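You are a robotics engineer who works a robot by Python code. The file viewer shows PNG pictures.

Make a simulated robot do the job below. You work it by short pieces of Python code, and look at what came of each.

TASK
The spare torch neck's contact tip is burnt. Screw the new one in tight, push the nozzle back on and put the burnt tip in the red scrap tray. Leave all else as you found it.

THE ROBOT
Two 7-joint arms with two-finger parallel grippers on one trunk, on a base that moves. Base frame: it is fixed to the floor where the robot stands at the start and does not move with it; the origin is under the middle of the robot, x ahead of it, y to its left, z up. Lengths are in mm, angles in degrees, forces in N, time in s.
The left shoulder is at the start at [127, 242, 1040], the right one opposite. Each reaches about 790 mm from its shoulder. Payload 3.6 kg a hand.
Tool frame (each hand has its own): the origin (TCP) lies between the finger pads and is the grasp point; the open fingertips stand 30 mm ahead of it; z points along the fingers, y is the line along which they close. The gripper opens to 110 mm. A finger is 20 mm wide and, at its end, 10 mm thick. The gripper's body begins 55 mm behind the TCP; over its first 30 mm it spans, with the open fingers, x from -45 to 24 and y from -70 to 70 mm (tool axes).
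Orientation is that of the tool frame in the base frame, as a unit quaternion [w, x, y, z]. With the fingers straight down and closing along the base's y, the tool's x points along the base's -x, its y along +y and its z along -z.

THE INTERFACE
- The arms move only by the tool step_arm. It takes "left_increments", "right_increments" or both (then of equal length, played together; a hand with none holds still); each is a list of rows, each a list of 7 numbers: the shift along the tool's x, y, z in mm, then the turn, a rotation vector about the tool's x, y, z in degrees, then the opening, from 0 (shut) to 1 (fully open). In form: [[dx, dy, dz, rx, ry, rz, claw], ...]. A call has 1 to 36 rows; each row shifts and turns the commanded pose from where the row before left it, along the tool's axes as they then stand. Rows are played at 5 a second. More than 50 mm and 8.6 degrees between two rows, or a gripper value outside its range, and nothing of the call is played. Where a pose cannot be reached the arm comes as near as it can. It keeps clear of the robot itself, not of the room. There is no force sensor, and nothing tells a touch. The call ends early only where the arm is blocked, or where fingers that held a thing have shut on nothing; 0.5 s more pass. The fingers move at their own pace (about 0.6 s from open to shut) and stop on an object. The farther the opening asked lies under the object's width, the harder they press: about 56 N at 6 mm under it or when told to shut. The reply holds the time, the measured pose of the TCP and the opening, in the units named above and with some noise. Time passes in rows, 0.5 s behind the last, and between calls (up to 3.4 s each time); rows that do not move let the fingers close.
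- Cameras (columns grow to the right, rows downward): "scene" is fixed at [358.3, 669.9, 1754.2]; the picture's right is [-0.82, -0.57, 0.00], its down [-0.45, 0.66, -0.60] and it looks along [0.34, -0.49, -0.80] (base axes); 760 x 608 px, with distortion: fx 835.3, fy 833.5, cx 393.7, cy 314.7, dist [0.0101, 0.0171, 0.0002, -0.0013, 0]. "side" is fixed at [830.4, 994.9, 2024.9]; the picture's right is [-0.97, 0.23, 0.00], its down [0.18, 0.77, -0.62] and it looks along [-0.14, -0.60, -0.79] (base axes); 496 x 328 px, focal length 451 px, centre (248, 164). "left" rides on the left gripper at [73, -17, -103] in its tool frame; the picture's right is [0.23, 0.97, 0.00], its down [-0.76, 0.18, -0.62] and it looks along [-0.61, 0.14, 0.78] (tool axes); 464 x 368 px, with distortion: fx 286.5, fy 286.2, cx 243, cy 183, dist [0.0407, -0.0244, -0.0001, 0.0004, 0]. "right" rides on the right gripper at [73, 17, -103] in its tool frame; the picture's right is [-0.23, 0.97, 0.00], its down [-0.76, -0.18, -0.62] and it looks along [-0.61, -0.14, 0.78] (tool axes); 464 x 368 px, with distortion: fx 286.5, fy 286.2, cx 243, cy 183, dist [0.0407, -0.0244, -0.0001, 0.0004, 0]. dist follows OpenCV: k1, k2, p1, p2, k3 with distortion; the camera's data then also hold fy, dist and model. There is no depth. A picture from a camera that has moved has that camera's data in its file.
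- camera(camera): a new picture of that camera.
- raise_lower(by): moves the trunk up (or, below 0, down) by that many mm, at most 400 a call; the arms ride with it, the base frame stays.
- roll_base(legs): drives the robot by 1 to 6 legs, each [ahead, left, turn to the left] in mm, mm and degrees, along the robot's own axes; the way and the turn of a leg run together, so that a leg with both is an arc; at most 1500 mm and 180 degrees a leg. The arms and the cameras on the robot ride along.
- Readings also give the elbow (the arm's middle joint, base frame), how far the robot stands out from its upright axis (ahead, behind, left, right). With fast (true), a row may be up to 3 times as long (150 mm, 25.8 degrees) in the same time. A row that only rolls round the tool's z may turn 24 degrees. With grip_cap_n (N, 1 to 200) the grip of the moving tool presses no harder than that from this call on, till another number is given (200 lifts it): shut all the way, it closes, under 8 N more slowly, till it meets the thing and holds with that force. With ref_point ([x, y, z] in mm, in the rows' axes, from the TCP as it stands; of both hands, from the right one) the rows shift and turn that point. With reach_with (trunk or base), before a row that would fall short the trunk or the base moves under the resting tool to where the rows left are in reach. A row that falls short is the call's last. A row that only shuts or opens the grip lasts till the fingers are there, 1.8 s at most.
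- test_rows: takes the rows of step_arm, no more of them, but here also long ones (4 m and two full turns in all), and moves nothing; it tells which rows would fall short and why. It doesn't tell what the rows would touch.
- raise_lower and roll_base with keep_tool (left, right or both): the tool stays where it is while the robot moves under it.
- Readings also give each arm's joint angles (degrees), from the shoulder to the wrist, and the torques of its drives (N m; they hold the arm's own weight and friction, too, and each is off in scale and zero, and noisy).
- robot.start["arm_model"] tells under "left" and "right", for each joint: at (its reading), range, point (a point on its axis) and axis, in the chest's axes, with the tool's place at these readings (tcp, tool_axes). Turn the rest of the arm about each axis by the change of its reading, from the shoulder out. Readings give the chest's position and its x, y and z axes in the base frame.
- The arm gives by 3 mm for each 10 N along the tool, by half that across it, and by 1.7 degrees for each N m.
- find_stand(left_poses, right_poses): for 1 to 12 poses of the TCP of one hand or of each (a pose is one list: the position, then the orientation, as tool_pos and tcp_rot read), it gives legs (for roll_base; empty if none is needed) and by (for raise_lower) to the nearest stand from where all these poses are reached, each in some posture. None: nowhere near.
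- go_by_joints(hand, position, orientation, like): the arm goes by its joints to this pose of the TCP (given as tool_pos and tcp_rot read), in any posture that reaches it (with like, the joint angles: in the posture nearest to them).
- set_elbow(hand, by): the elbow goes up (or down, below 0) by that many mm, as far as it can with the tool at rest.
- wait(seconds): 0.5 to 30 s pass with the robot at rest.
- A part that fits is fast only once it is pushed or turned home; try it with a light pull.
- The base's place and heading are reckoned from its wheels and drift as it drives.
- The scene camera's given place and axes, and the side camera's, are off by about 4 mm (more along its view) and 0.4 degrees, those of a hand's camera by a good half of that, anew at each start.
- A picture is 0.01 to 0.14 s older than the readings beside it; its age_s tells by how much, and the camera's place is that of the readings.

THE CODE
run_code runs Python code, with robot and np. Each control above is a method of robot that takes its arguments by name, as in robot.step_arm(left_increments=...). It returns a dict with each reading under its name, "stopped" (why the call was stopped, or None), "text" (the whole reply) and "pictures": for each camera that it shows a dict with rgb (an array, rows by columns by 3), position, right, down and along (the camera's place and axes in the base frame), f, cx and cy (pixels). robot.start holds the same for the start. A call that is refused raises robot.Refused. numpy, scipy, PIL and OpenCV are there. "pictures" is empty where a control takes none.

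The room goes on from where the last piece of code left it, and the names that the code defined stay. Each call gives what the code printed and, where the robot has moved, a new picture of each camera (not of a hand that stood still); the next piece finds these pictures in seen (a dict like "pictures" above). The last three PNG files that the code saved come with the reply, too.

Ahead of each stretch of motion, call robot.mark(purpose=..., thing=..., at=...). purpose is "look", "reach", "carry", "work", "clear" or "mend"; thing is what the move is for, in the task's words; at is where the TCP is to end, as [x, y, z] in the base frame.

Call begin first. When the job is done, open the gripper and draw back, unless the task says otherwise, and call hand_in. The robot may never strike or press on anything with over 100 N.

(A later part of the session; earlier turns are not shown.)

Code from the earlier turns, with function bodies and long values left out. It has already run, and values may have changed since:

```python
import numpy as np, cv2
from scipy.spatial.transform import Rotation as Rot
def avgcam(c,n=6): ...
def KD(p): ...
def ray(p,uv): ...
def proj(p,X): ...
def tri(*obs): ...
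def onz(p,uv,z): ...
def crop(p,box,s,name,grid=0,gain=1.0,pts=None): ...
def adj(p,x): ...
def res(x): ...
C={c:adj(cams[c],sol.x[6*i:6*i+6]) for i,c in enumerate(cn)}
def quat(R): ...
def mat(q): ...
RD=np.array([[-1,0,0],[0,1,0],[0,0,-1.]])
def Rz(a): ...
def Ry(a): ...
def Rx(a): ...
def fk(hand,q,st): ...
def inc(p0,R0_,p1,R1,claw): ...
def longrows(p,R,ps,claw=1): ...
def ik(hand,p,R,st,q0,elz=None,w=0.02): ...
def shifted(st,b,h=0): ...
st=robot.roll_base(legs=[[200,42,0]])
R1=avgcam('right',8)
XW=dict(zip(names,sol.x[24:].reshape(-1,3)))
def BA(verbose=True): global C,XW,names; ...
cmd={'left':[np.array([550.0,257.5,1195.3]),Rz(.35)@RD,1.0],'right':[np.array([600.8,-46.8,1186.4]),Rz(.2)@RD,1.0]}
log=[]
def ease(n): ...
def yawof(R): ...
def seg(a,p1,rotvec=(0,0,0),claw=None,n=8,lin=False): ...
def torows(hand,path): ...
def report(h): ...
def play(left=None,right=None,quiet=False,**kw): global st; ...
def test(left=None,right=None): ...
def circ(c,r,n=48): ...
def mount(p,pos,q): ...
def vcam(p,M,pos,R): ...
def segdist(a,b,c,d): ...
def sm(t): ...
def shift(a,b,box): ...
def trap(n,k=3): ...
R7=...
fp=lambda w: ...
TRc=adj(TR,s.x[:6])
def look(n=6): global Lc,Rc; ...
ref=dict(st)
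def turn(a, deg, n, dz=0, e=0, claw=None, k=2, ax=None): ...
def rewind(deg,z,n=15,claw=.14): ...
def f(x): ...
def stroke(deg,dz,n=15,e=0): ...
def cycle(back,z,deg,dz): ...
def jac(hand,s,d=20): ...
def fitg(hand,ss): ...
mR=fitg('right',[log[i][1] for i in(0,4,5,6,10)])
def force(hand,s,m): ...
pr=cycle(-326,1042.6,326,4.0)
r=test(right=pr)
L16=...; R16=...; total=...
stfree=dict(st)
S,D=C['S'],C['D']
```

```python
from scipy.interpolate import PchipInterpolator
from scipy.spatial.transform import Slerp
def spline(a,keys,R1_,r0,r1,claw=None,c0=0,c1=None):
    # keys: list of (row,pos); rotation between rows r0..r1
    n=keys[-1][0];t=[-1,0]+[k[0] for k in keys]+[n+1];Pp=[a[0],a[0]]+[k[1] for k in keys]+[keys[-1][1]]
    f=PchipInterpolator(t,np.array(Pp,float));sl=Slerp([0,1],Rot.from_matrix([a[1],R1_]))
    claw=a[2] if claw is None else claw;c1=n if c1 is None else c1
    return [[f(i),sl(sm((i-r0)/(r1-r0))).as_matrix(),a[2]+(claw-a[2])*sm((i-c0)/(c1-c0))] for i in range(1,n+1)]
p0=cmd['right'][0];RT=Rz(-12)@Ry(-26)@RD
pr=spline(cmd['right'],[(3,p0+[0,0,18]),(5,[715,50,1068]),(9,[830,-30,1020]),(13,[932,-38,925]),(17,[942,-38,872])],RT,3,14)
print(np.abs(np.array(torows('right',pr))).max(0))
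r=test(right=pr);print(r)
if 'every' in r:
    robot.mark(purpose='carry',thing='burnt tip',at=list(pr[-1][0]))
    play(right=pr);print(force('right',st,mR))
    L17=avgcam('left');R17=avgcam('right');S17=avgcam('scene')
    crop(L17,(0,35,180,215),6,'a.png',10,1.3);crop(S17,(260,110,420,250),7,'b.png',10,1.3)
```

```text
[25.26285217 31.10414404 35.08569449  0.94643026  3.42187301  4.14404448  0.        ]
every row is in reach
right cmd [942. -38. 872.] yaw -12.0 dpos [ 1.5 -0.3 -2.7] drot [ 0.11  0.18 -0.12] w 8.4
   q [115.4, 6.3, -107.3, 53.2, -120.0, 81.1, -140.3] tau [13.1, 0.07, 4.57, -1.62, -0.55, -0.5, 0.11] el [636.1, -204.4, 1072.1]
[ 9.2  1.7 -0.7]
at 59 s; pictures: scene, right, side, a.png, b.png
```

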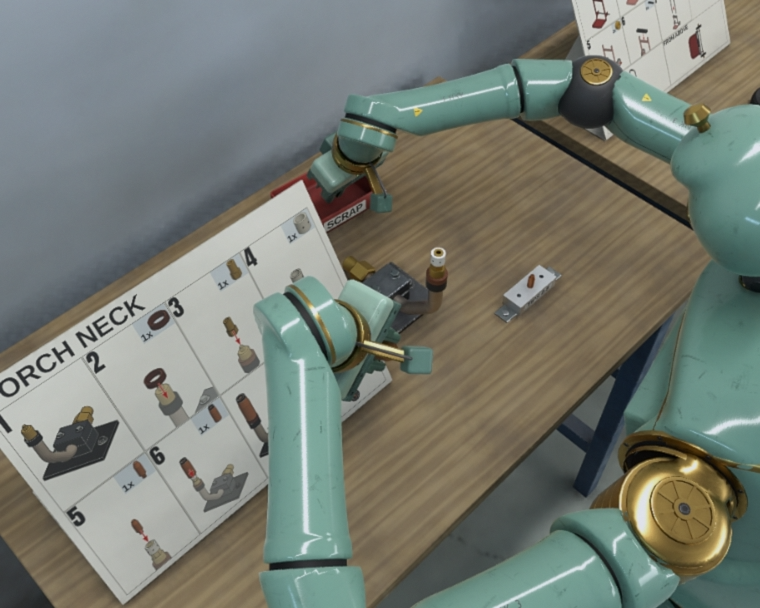

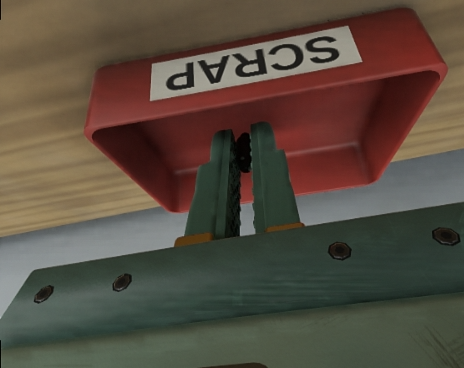

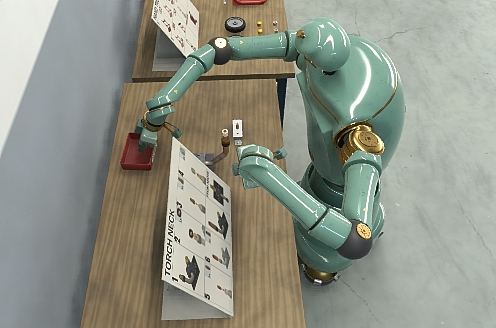

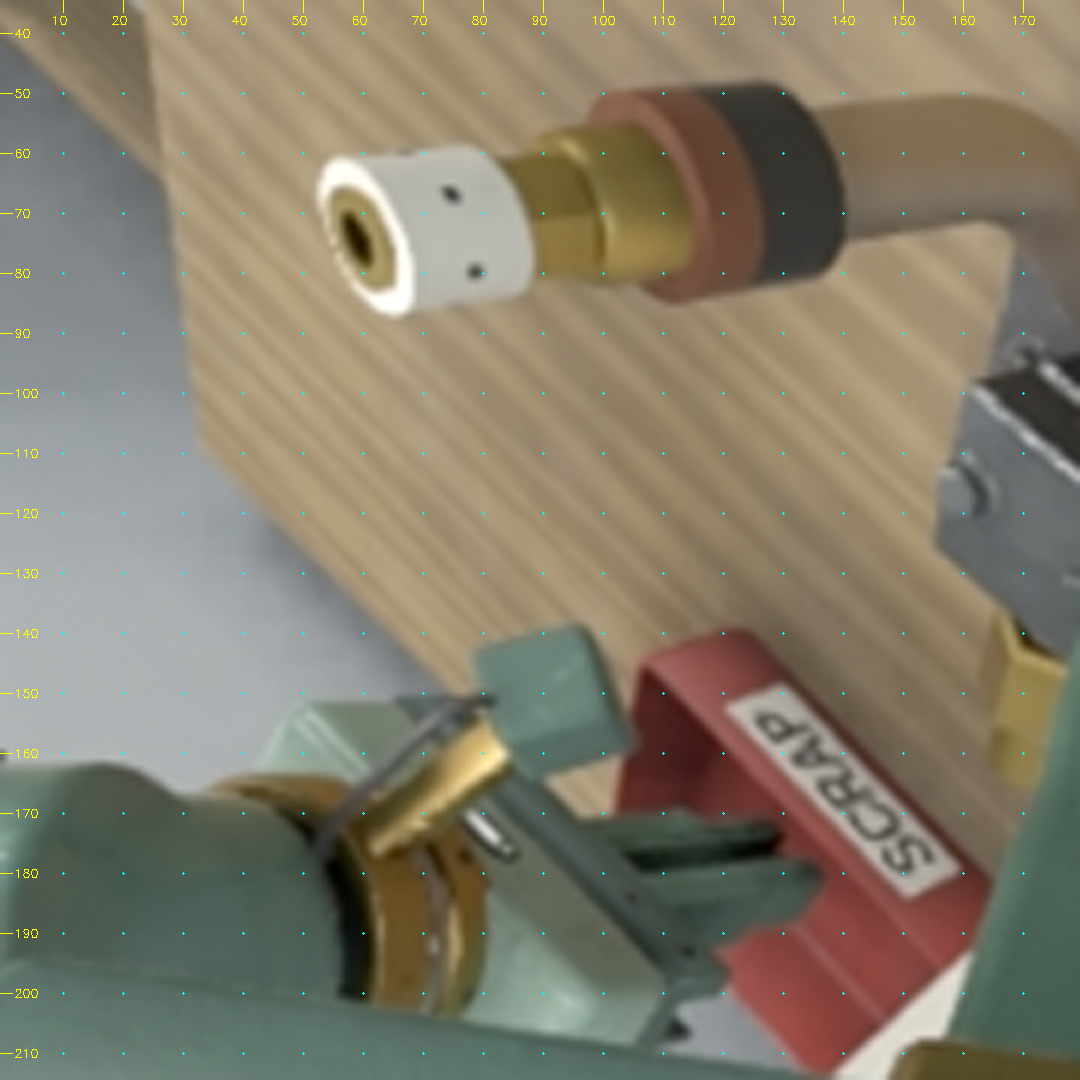

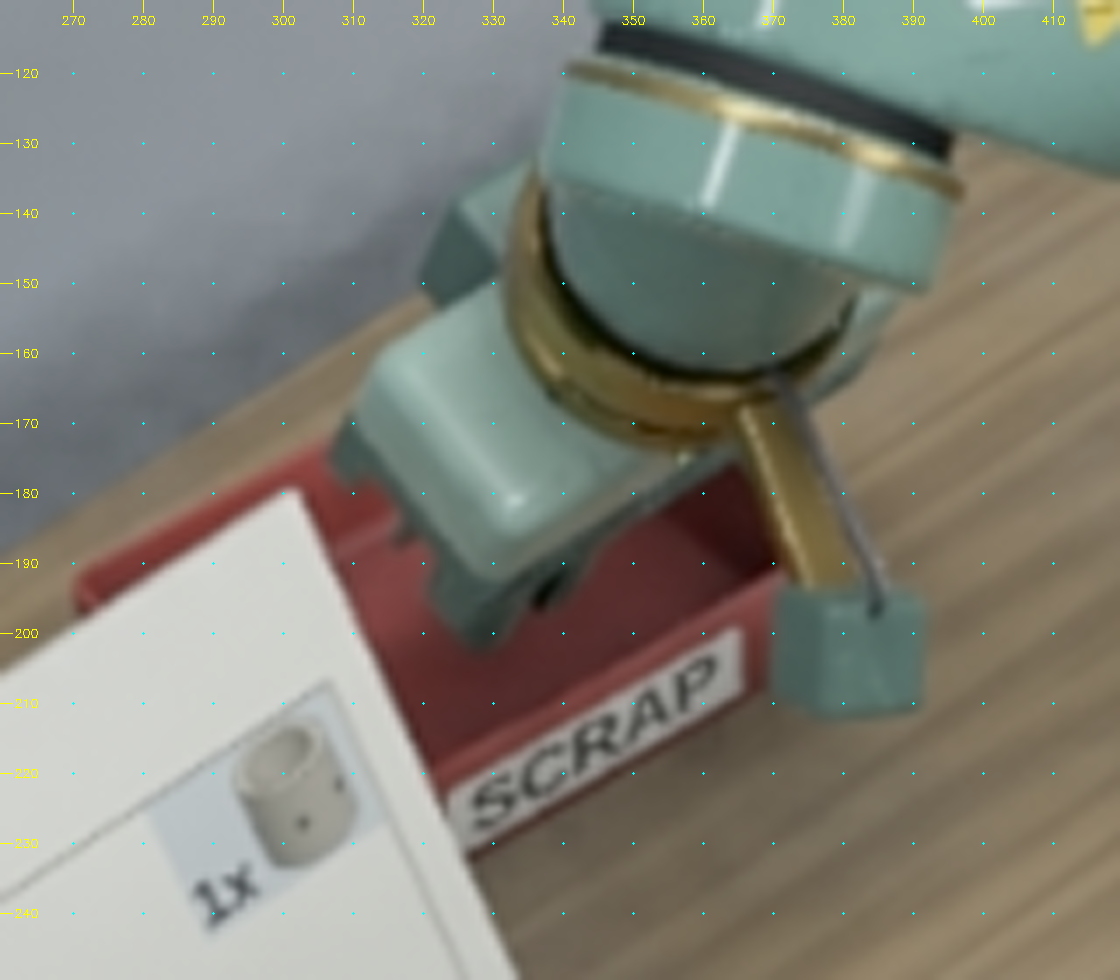

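```python
p0,R0_,_=cmd['right'];RN=Rx(-0.05)@Ry(-0.35)@Rz(17)@RD
a=[p0,R0_,.22]
rel=[a,a]
go=spline(a,[(4,[925,-40,930]),(9,[760,-58,955]),(13,[630,-58,935]),(16,[615.5,-58.3,912])],RN,3,14)
print(np.abs(np.array(torows('right',rel+go))).max(0))
r=test(right=rel+go);print(r)
if 'every' in r:
    robot.mark(purpose='clear',thing='burnt tip',at=list(p0))
    play(right=rel[:1])
    robot.mark(purpose='reach',thing='new tip',at=list(go[-1][0]))
    play(right=go);print(force('right',st,mR))
    R18=avgcam('right',8);S18=avgcam('scene',8)
    crop(R18,(170,70,320,170),8,'a.png',10,1.0,proj(TRc,[[0,0,z] for z in(30,40,50,60,70)]));crop(S18,(260,140,400,250),6,'b.png',10,1.3);crop(S18,(485,235,580,330),10,'c.png',10,1.2)
```

```text
[39.96286914  9.79941391 19.74608138  0.8856391   3.41162439  3.8763034   0.22      ]
every row is in reach
right cmd [942. -38. 872.] yaw -12.0 dpos [ 1.3 -0.5 -2.6] drot [-0.    0.44 -0.03] w 24.3
   q [115.4, 6.3, -107.3, 53.3, -120.0, 81.2, -140.3] tau [12.87, 0.45, 4.5, -1.81, -0.44, -0.34, 0.08] el [640.1, -206.5, 1074.7]
right cmd [615.5 -58.3 912. ] yaw 17.0 dpos [ 0.6 -0.3 -3.4] drot [-0.01 -0.01 -0.09] w 24.3
   q [128.3, 33.1, -99.7, 126.1, -105.2, 97.9, -136.2] tau [7.96, -0.28, 5.2, -1.55, -0.08, -0.15, 0.0] el [588.2, -344.1, 1135.6]
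[ 0.3  1.2 -0.5]
at 63 s; pictures: scene, right, side, a.png, b.png, c.png
```

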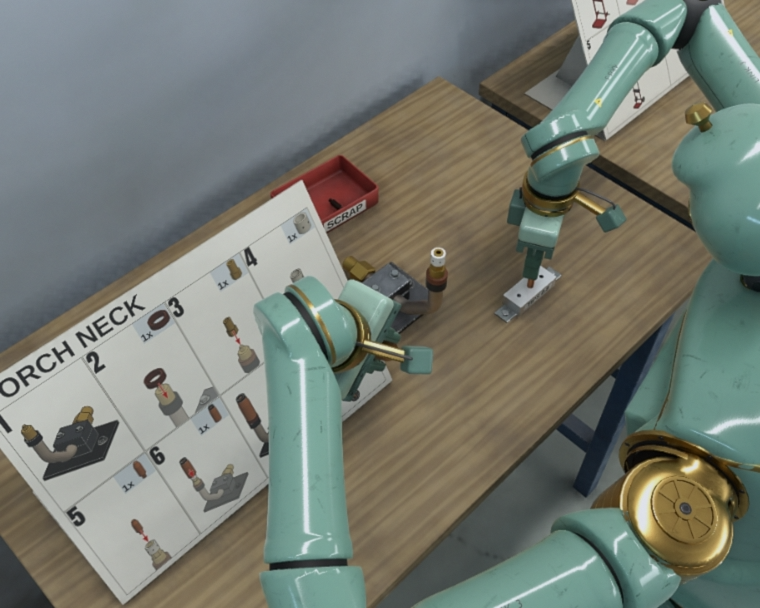

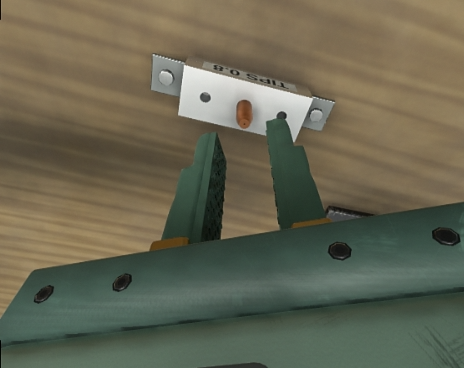

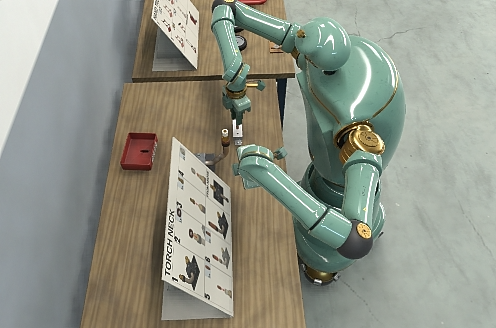

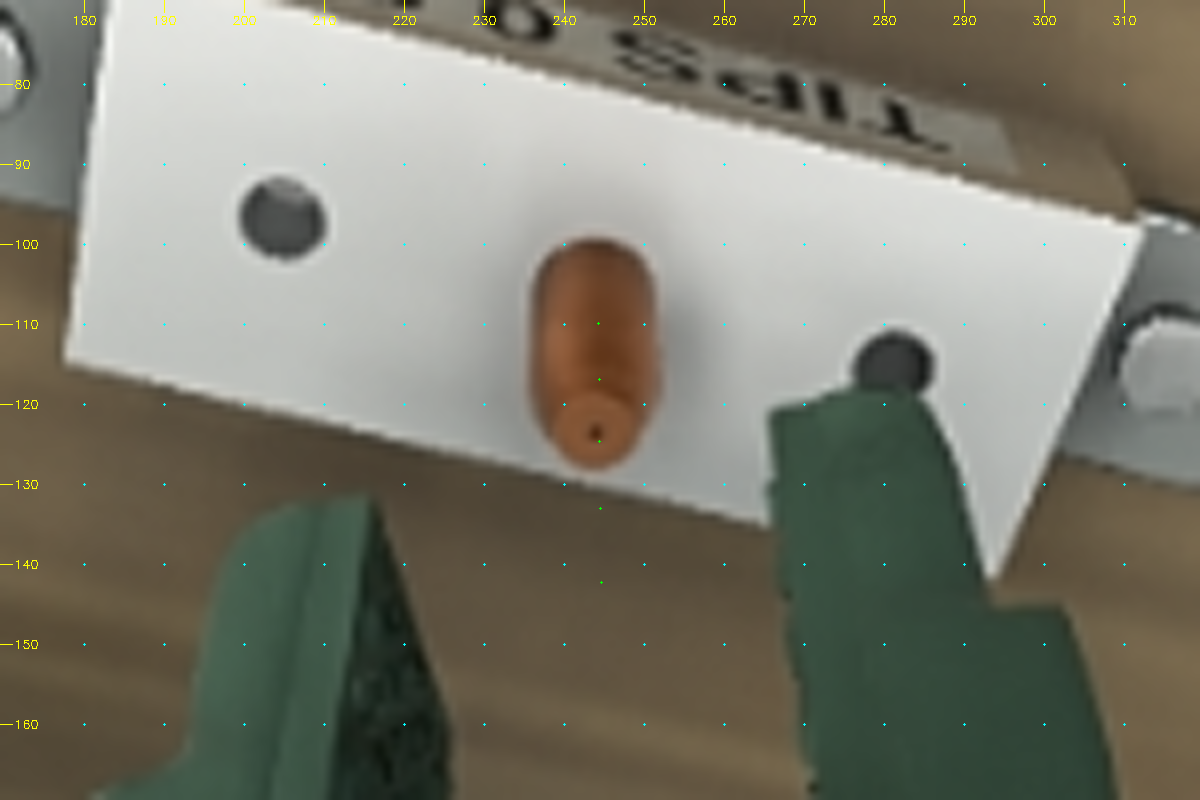

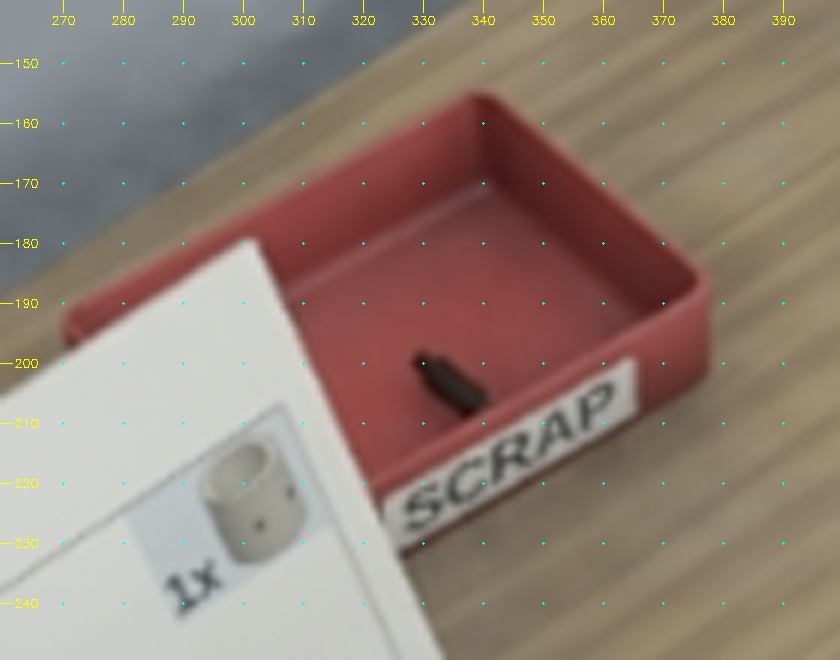

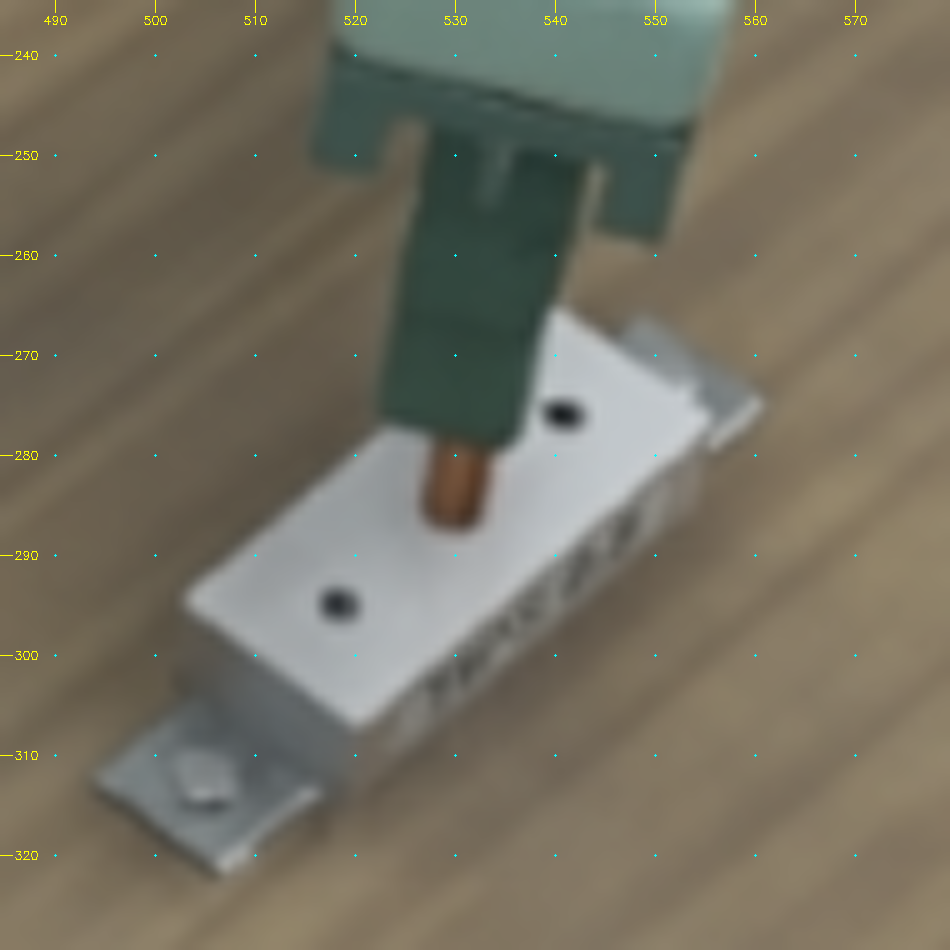

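```python
def onzf(p,uv,z):
    o,d=ray(p,uv);return o+d*(z-o[2])/d[2]
for z in(61,63,65,67,69):
    a,b=onzf(TRc,(204.8,96.7),z),onzf(TRc,(281.2,115.7),z)
    c1,c2,c3=[onzf(TRc,u,z) for u in[(177.2,114.8),(293.3,142.5),(312.5,97.6)]]
    print(z,np.linalg.norm(a-b).round(2),np.linalg.norm(c1-c2).round(2),np.linalg.norm(c3-c2).round(2),((a+b)/2).round(2),onzf(TRc,(244,123.4),z-23).round(2))
pm=np.array(st['right_tool_pos']);Rm=mat(st['right_tcp_rot'])
base=(XW['o1']+XW['o3'])/2
for e in(0,1,2,3):
    tcp=base-Rm@np.array([e,0.4,65])
    print(e,proj(S,[tcp+Rm@np.array([x,23,z]) for z in(28,10) for x in(-10,10)]).round(1).tolist())
g=S18['f32']
for v in(268,272,275):
    row=g[v,515:546,0];print(v,row.round().astype(int))
```

```text
61 46.85 74.85 30.87 [ 6.16  1.11 61.  ] [ 6.74  1.25 38.  ]
63 47.43 75.78 31.25 [ 5.31  0.93 63.  ] [ 5.76  1.03 40.  ]
65 48.01 76.71 31.64 [ 4.46  0.74 65.  ] [ 4.77  0.81 42.  ]
67 48.59 77.63 32.02 [ 3.61  0.55 67.  ] [ 3.79  0.59 44.  ]
69 49.17 78.56 32.4 [ 2.76  0.36 69.  ] [ 2.81  0.37 46.  ]
0 [[523.0, 278.7], [537.4, 282.2], [524.8, 270.1], [539.4, 273.7]]
1 [[522.3, 278.5], [536.7, 282.0], [524.0, 270.0], [538.7, 273.5]]
2 [[521.5, 278.3], [536.0, 281.8], [523.3, 269.8], [537.9, 273.3]]
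3 [[520.8, 278.2], [535.3, 281.6], [522.6, 269.6], [537.2, 273.1]]
268 [ 82  83  83  84  86  87  87  84  70  48  38  36  36  36  35  34  34  34  34  34  34  34  33  52 116 168 176 175 166 146 109]
272 [ 82  83  82  81  81  80  80  71  51  40  38  38  38  38  37  36  36  37  37  38  39  40  52 102 161 174 174 175 177 178 180]
275 [ 80  79  77  76  75  73  73  63  47  41  40  39  39  39  38  38  38  38  38  38  39  42  77 131 110  72  71 102 153 181 182]
at 63 s; pictures: none, as the robot has not moved
```

```python
print(proj(S,base))
st18=dict(st)
p0,R0_,c0=cmd['right']
G=p0+R0_@np.array([2.7,0.4,28])
pr=seg(cmd['right'],G,(0.03,0.2,0),.14,5)
robot.mark(purpose='reach',thing='new tip',at=list(G))
play(right=pr)
R19=avgcam('right',8);S19=avgcam('scene',8)
crop(R19,(160,70,330,180),7,'a.png',10,1.0,proj(TRc,[[0,0,z] for z in(10,20,30,40,50)]));crop(S19,(485,235,580,330),10,'c.png',10,1.2)
print(fk('right',st['right_joint angles'],st)[0]-fk('right',st18['right_joint angles'],st18)[0],np.array(st['right_tool_pos'])-st18['right_tool_pos'])
```

```text
[[529.82171153 285.34969586]]
right cmd [612.97 -58.73 883.98] yaw 17.0 dpos [-2.2 -2.  -2.2] drot [ 0.26  0.07 -0.09] w 15.3
   q [125.1, 33.5, -101.8, 128.0, -108.4, 95.2, -133.4] tau [8.19, -0.55, 5.18, -1.43, -0.15, -0.03, 0.04] el [590.0, -347.5, 1118.0]
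[ -4.95427169  -2.66554512 -27.62292492] [ -5.3  -2.1 -26.8]
at 64 s; pictures: scene, right, side, a.png, c.png
```

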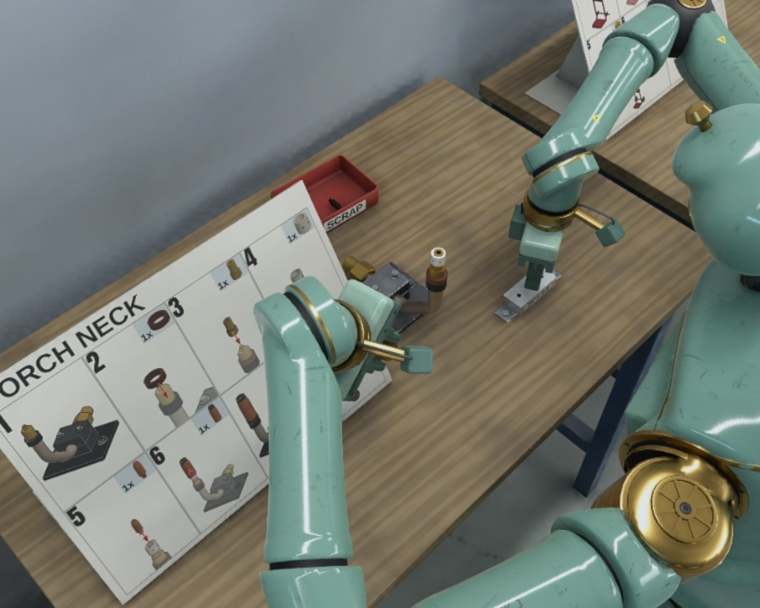

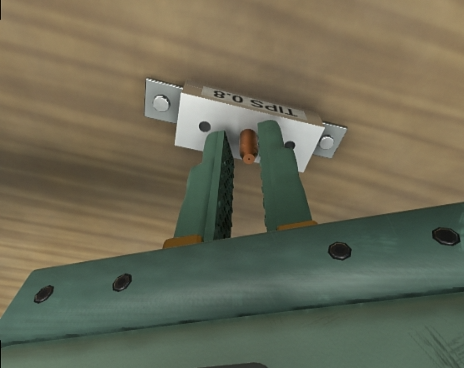

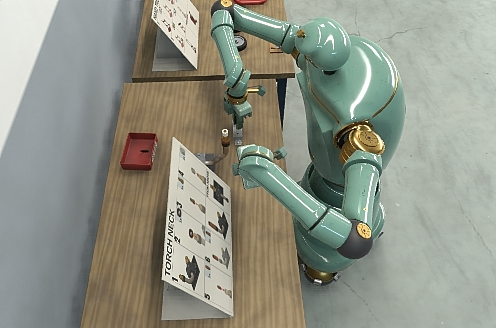

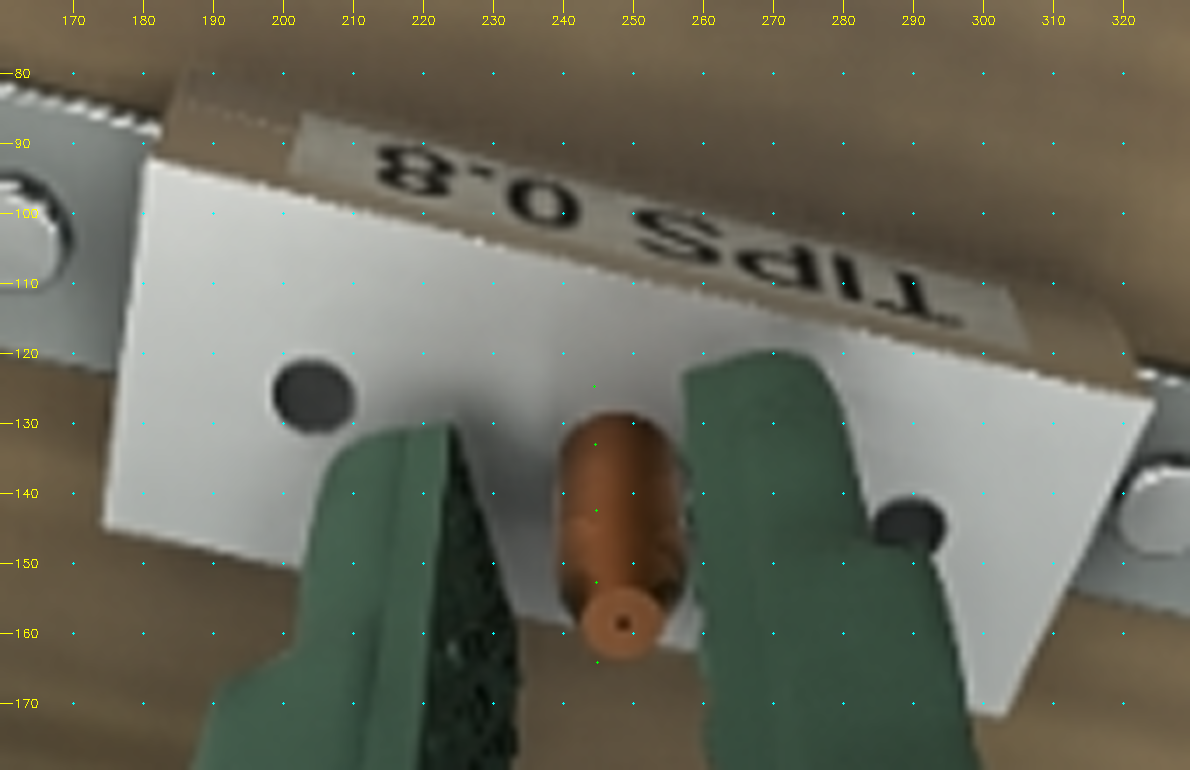

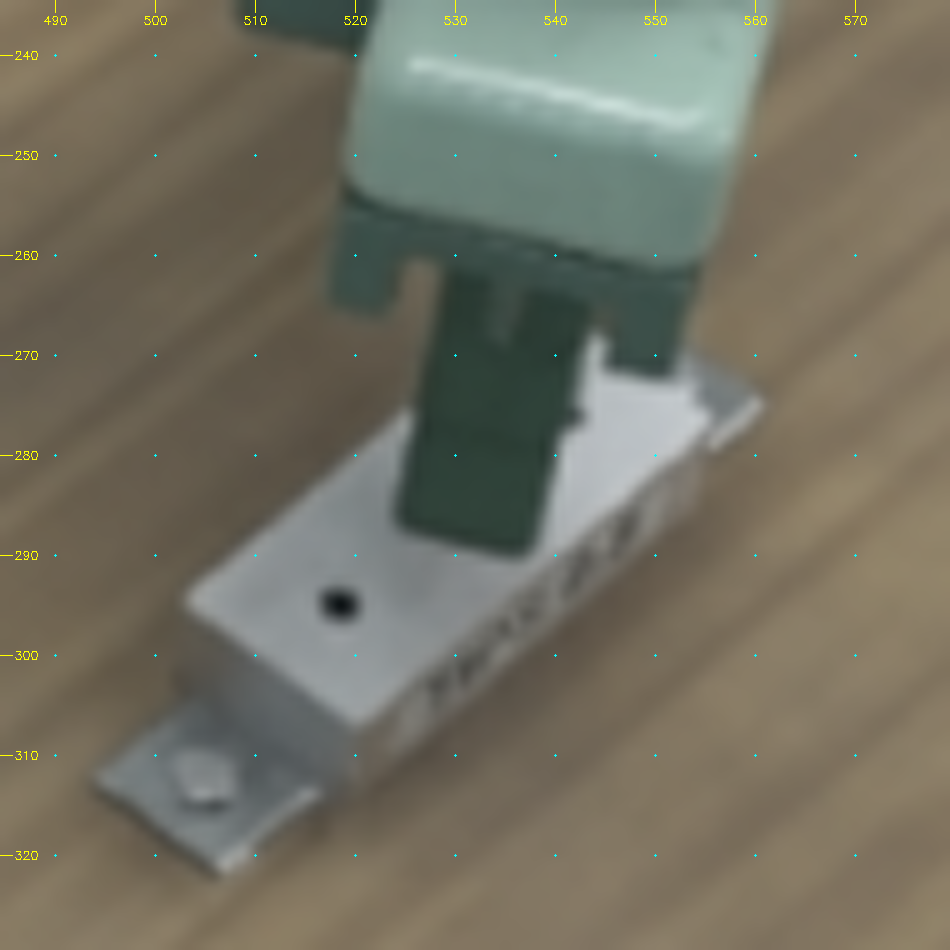

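```python
for z in(37,39,41,43):
    a,b=onzf(TRc,(204.4,126.2),z),onzf(TRc,(289.3,145.2),z)
    c1,c2,c3=[onzf(TRc,u,z) for u in[(174,144.8),(303,172),(324.7,126.8)]]
    print(z,np.linalg.norm(a-b).round(2),np.linalg.norm(c1-c2).round(2),np.linalg.norm(c3-c2).round(2),((a+b)/2).round(2),onzf(TRc,(248.5,158.5),z-23).round(2))
Rm=mat(st['right_tcp_rot'])
for e,z in((-1,39),(-2,40.5),(-3,42.5)):
    tcp=base-Rm@np.array([e,1.2,z])
    print(e,proj(S,[tcp+Rm@np.array([x,18.5,z]) for z in(28,10) for x in(-10,10)]).round(1).tolist())
g=S19['f32']
for v in(280,283,285):
    row=g[v,515:546,0];print(v,row.round().astype(int))
```

```text
37 47.61 76.29 30.62 [-0.52  1.71 37.  ] [ 0.11  1.84 14.  ]
39 48.3 77.39 31.06 [-1.61  1.5  39.  ] [-1.19  1.58 16.  ]
41 48.99 78.5 31.51 [-2.71  1.28 41.  ] [-2.5   1.33 18.  ]
43 49.68 79.61 31.95 [-3.8   1.07 43.  ] [-3.8   1.07 20.  ]
-1 [[522.0, 287.9], [536.2, 291.3], [523.7, 279.6], [538.1, 283.0]]
-2 [[522.8, 287.4], [537.0, 290.8], [524.6, 279.0], [538.9, 282.5]]
-3 [[523.7, 286.6], [537.9, 290.1], [525.5, 278.3], [539.9, 281.7]]
280 [ 71  71  69  70  79  99 117 120 120 116  71  37  32  33  33  32  32  33  33  32  32  32  32  33  33  74 155 170 170 170 172]
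283 [ 74  91 108 117 117 113 110 111 110  89  48  33  33  34  34  34  34  34  34  34  34  34  35  35  60 122 163 167 167 169 172]
285 [117 122 116 113 112 110 108 108 103  68  38  34  35  35  35  35  35  36  35  35  35  35  35  39  80 146 161 162 166 170 170]
at 64 s; pictures: none, as the robot has not moved
```

```python
st19=dict(st)
p0,R0_,c0=cmd['right']
G=p0+R0_@np.array([-2.4,1.1,6.3])
robot.mark(purpose='reach',thing='new tip',at=list(G))
play(right=seg(cmd['right'],G,(-0.1,0,0),n=3))
R20=avgcam('right',8)
crop(R20,(160,70,330,190),7,'a.png',10,1.0,proj(TRc,[[0,0,z] for z in(10,20,30,40,50)]))
print(fk('right',st['right_joint angles'],st)[0]-fk('right',st19['right_joint angles'],st19)[0],np.array(st['right_tool_pos'])-st19['right_tool_pos'],G-p0)
```

```text
right cmd [614.96 -56.98 877.69] yaw 17.0 dpos [-1.4 -1.6 -2.7] drot [ 0.25  0.05 -0.09] w 15.3
   q [124.3, 32.9, -102.3, 127.4, -109.1, 94.6, -133.1] tau [8.14, 0.0, 5.23, -1.54, -0.13, -0.1, 0.03] el [596.9, -343.2, 1117.7]
[ 2.25048186  2.49286972 -6.15249286] [ 2.8  2.1 -6.8] [ 1.99000538  1.75143418 -6.29542349]
at 65 s; pictures: scene, right, side, a.png
```

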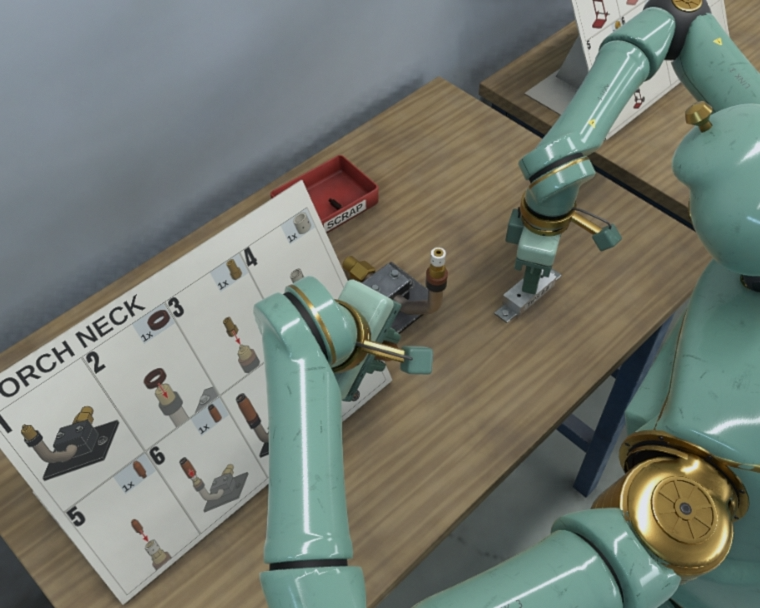

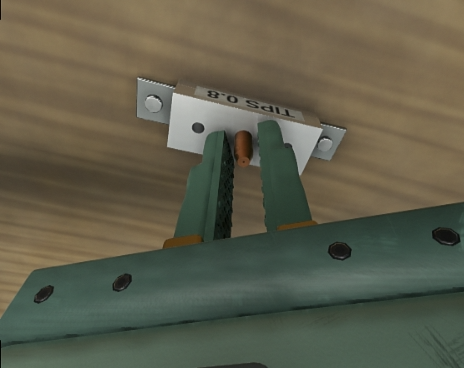

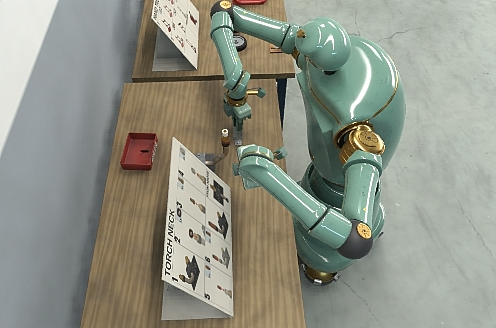

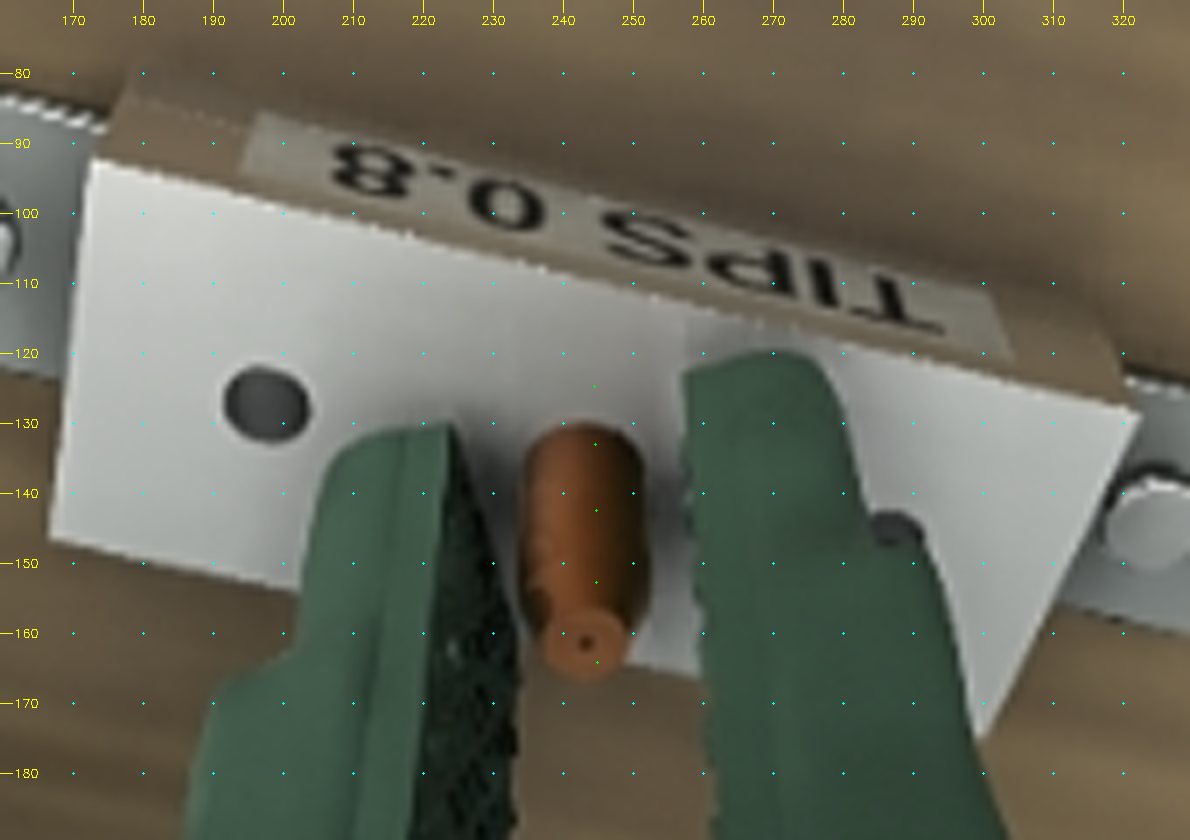

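```python
d0=np.linalg.norm(onzf(TRc,(180.3,92.2),41)-onzf(TRc,(324.7,126.8),41))
for z in(33,34,35,36):
    print(z,round(np.linalg.norm(onzf(TRc,(172.2,92.1),z)-onzf(TRc,(322.8,128.8),z))-d0,2),onzf(TRc,(243.2,161.4),z-23).round(2))
e=onzf(TRc,(243.2,161.4),34.7-23)
if abs(e[0])<.8 and abs(e[1])<1:
    p0,R0_,c0=cmd['right']
    p1=p0+R0_@np.array([0,-0.4,0])
    robot.mark(purpose='reach',thing='new tip',at=list(p1))
    play(right=[[p1,R0_,0.0]]);print(force('right',st,mR))
    R21=avgcam('right',6)
    robot.mark(purpose='carry',thing='new tip',at=list(p1+[0,0,12]))
    play(right=seg(cmd['right'],p1+[0,0,12],n=4));print(force('right',st,mR))
    R22=avgcam('right',6);S22=avgcam('scene',6)
    crop(R21,(195,85,295,185),8,'a.png',10,1.4,proj(TRc,[[0,0,z] for z in(10,20,30,40,50)]))
    crop(R22,(195,85,295,185),8,'b.png',10,1.4,proj(TRc,[[0,0,z] for z in(10,20,30,40,50)]))
    crop(S22,(485,235,580,330),8,'c.png',10,1.2)
```

```text
33 -1.18 [ 1.7  -0.41 10.  ]
34 -0.6 [ 1.04 -0.56 11.  ]
35 -0.02 [ 0.38 -0.71 12.  ]
36 0.55 [-0.28 -0.86 13.  ]
right cmd [615.08 -57.36 877.69] yaw 17.0 dpos [-2.5 -1.7 -2.9] drot [ 0.35  0.18 -0.09] w 7.8
   q [124.3, 33.0, -102.3, 127.5, -109.1, 94.7, -133.2] tau [8.63, -0.05, 5.64, -1.0, 0.02, 0.03, 0.04] el [596.4, -343.5, 1112.2]
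[-0.2  0.3  1.9]
right cmd [615.08 -57.36 889.69] yaw 17.0 dpos [-0.7  0.7 -1.2] drot [ 0.35  0.18 -0.09] w 7.8
   q [125.7, 33.0, -101.2, 126.9, -107.4, 95.9, -134.3] tau [8.46, -0.44, 5.43, -1.42, 0.0, 0.03, 0.04] el [592.7, -344.5, 1124.8]
[-0.1  0.6  1.1]
at 67 s; pictures: scene, right, side, a.png, b.png, c.png
```

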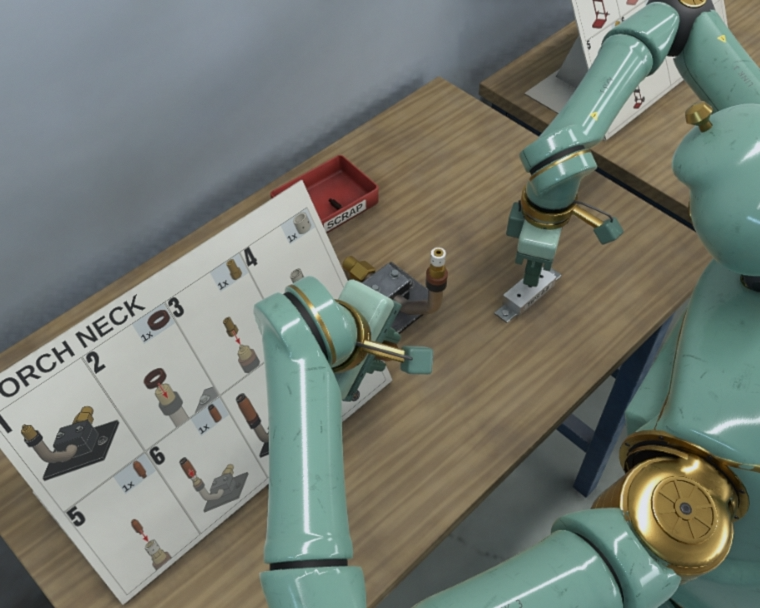

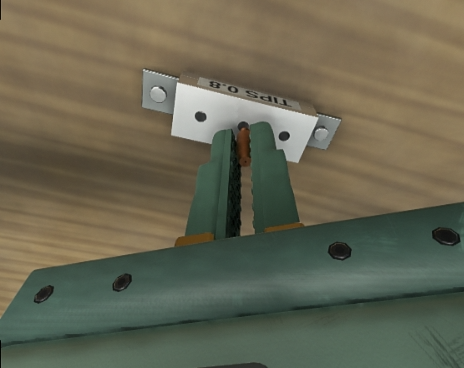

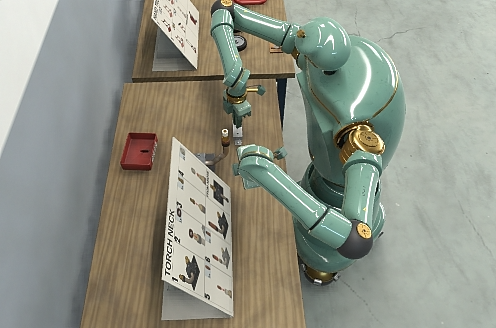

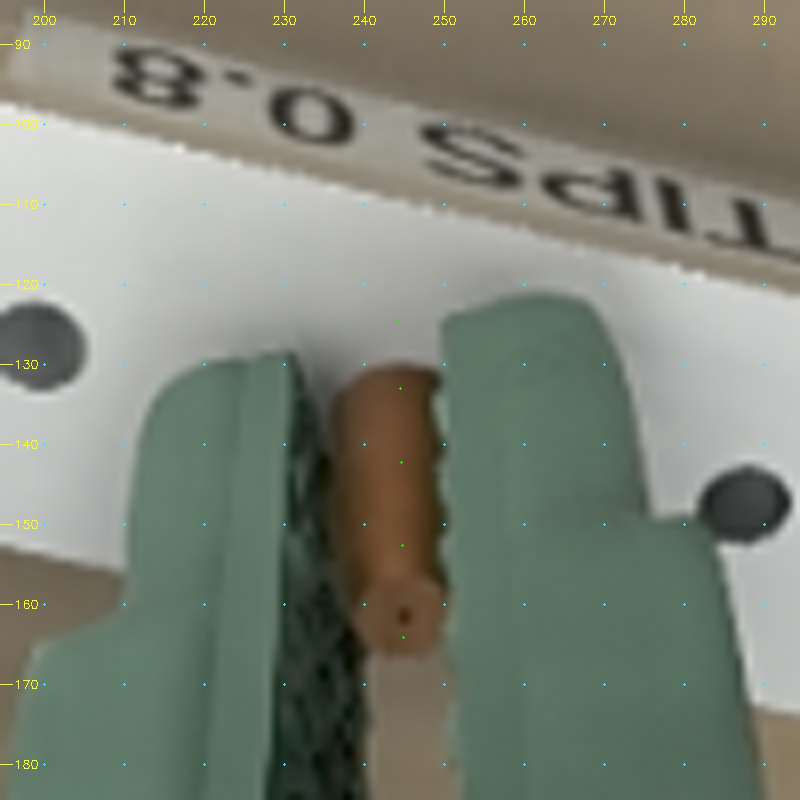

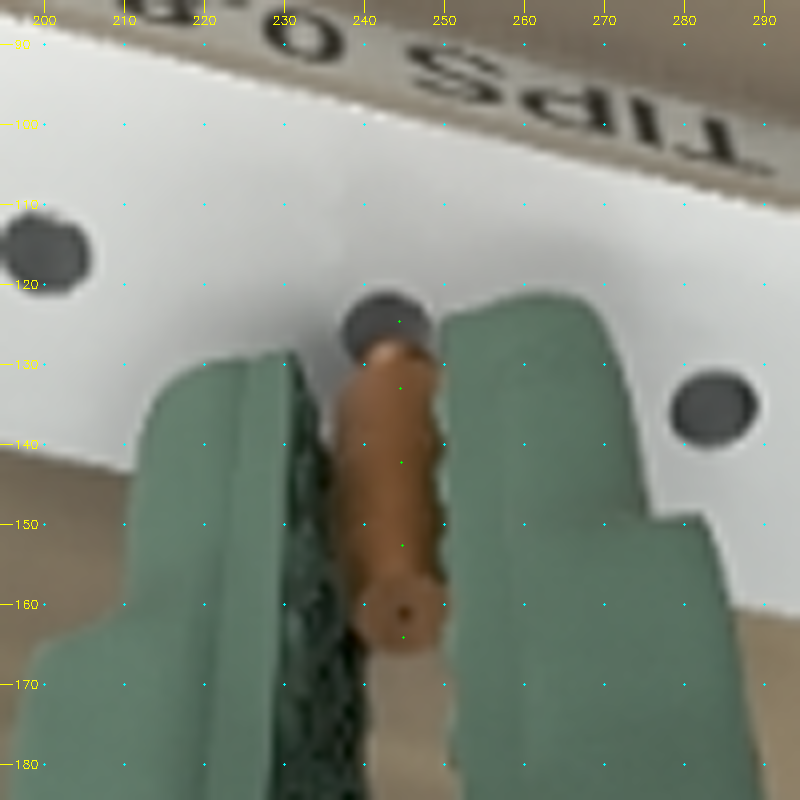

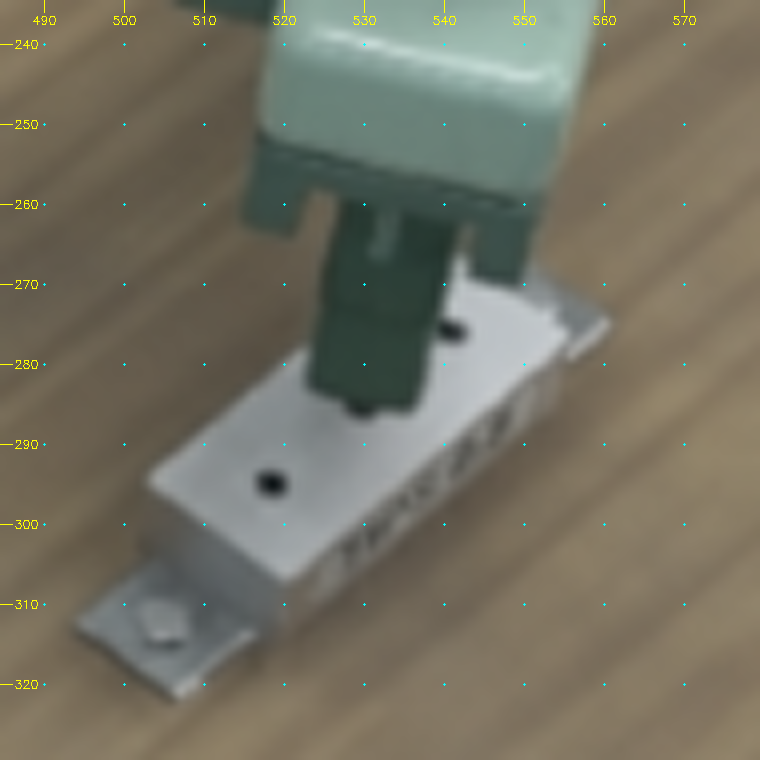

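```python
p0,R0_,_=cmd['right']
print(np.degrees(Rot.from_matrix(mat(st['right_tcp_rot'])@(Rz(17)@RD).T).as_rotvec()),np.degrees(Rot.from_matrix(mat(stfree['right_tcp_rot'])@(Rz(19)@RD).T).as_rotvec()))
RI=Rx(-0.2)@Ry(-0.2)@Rz(17)@RD
pr=spline(cmd['right'],[(3,p0+[3,8,45]),(6,[640,-5,1030]),(9,[674,70,1072]),(11,[683.5,90,1066]),(14,[683.6,90.2,1053])],RI,0,10)
print(np.abs(np.array(torows('right',pr))).max(0))
r=test(right=pr);print(r)
if 'every' in r:
    robot.mark(purpose='carry',thing='new tip',at=list(pr[-1][0]))
    play(right=pr);print(force('right',st,mR))
    L23,R23=look(8);S23=avgcam('scene',8);crop(S23,(410,215,470,290),12,'c.png',10,1.3)
```

```text
[ 0.22669607  0.03387995 -0.09147643] [-0.01891226  0.11301524  0.22605166]
[20.86569897 23.78290841 37.06015279  0.01348623  0.00361494  0.00001808  0.        ]
every row is in reach
right cmd [ 683.6   90.2 1053. ] yaw 17.0 dpos [ 1.9  0.2 -2.1] drot [ 0.33  0.1  -0.09] w 8.0
   q [140.8, 2.5, -95.4, 79.1, -94.1, 113.5, -158.3] tau [9.67, 2.98, 5.02, -2.94, -0.03, 0.09, 0.02] el [590.3, -183.0, 1208.6]
[-0.1 -0.3  1. ]
at 70 s; pictures: scene, right, side, a.png, b.png, c.png
```

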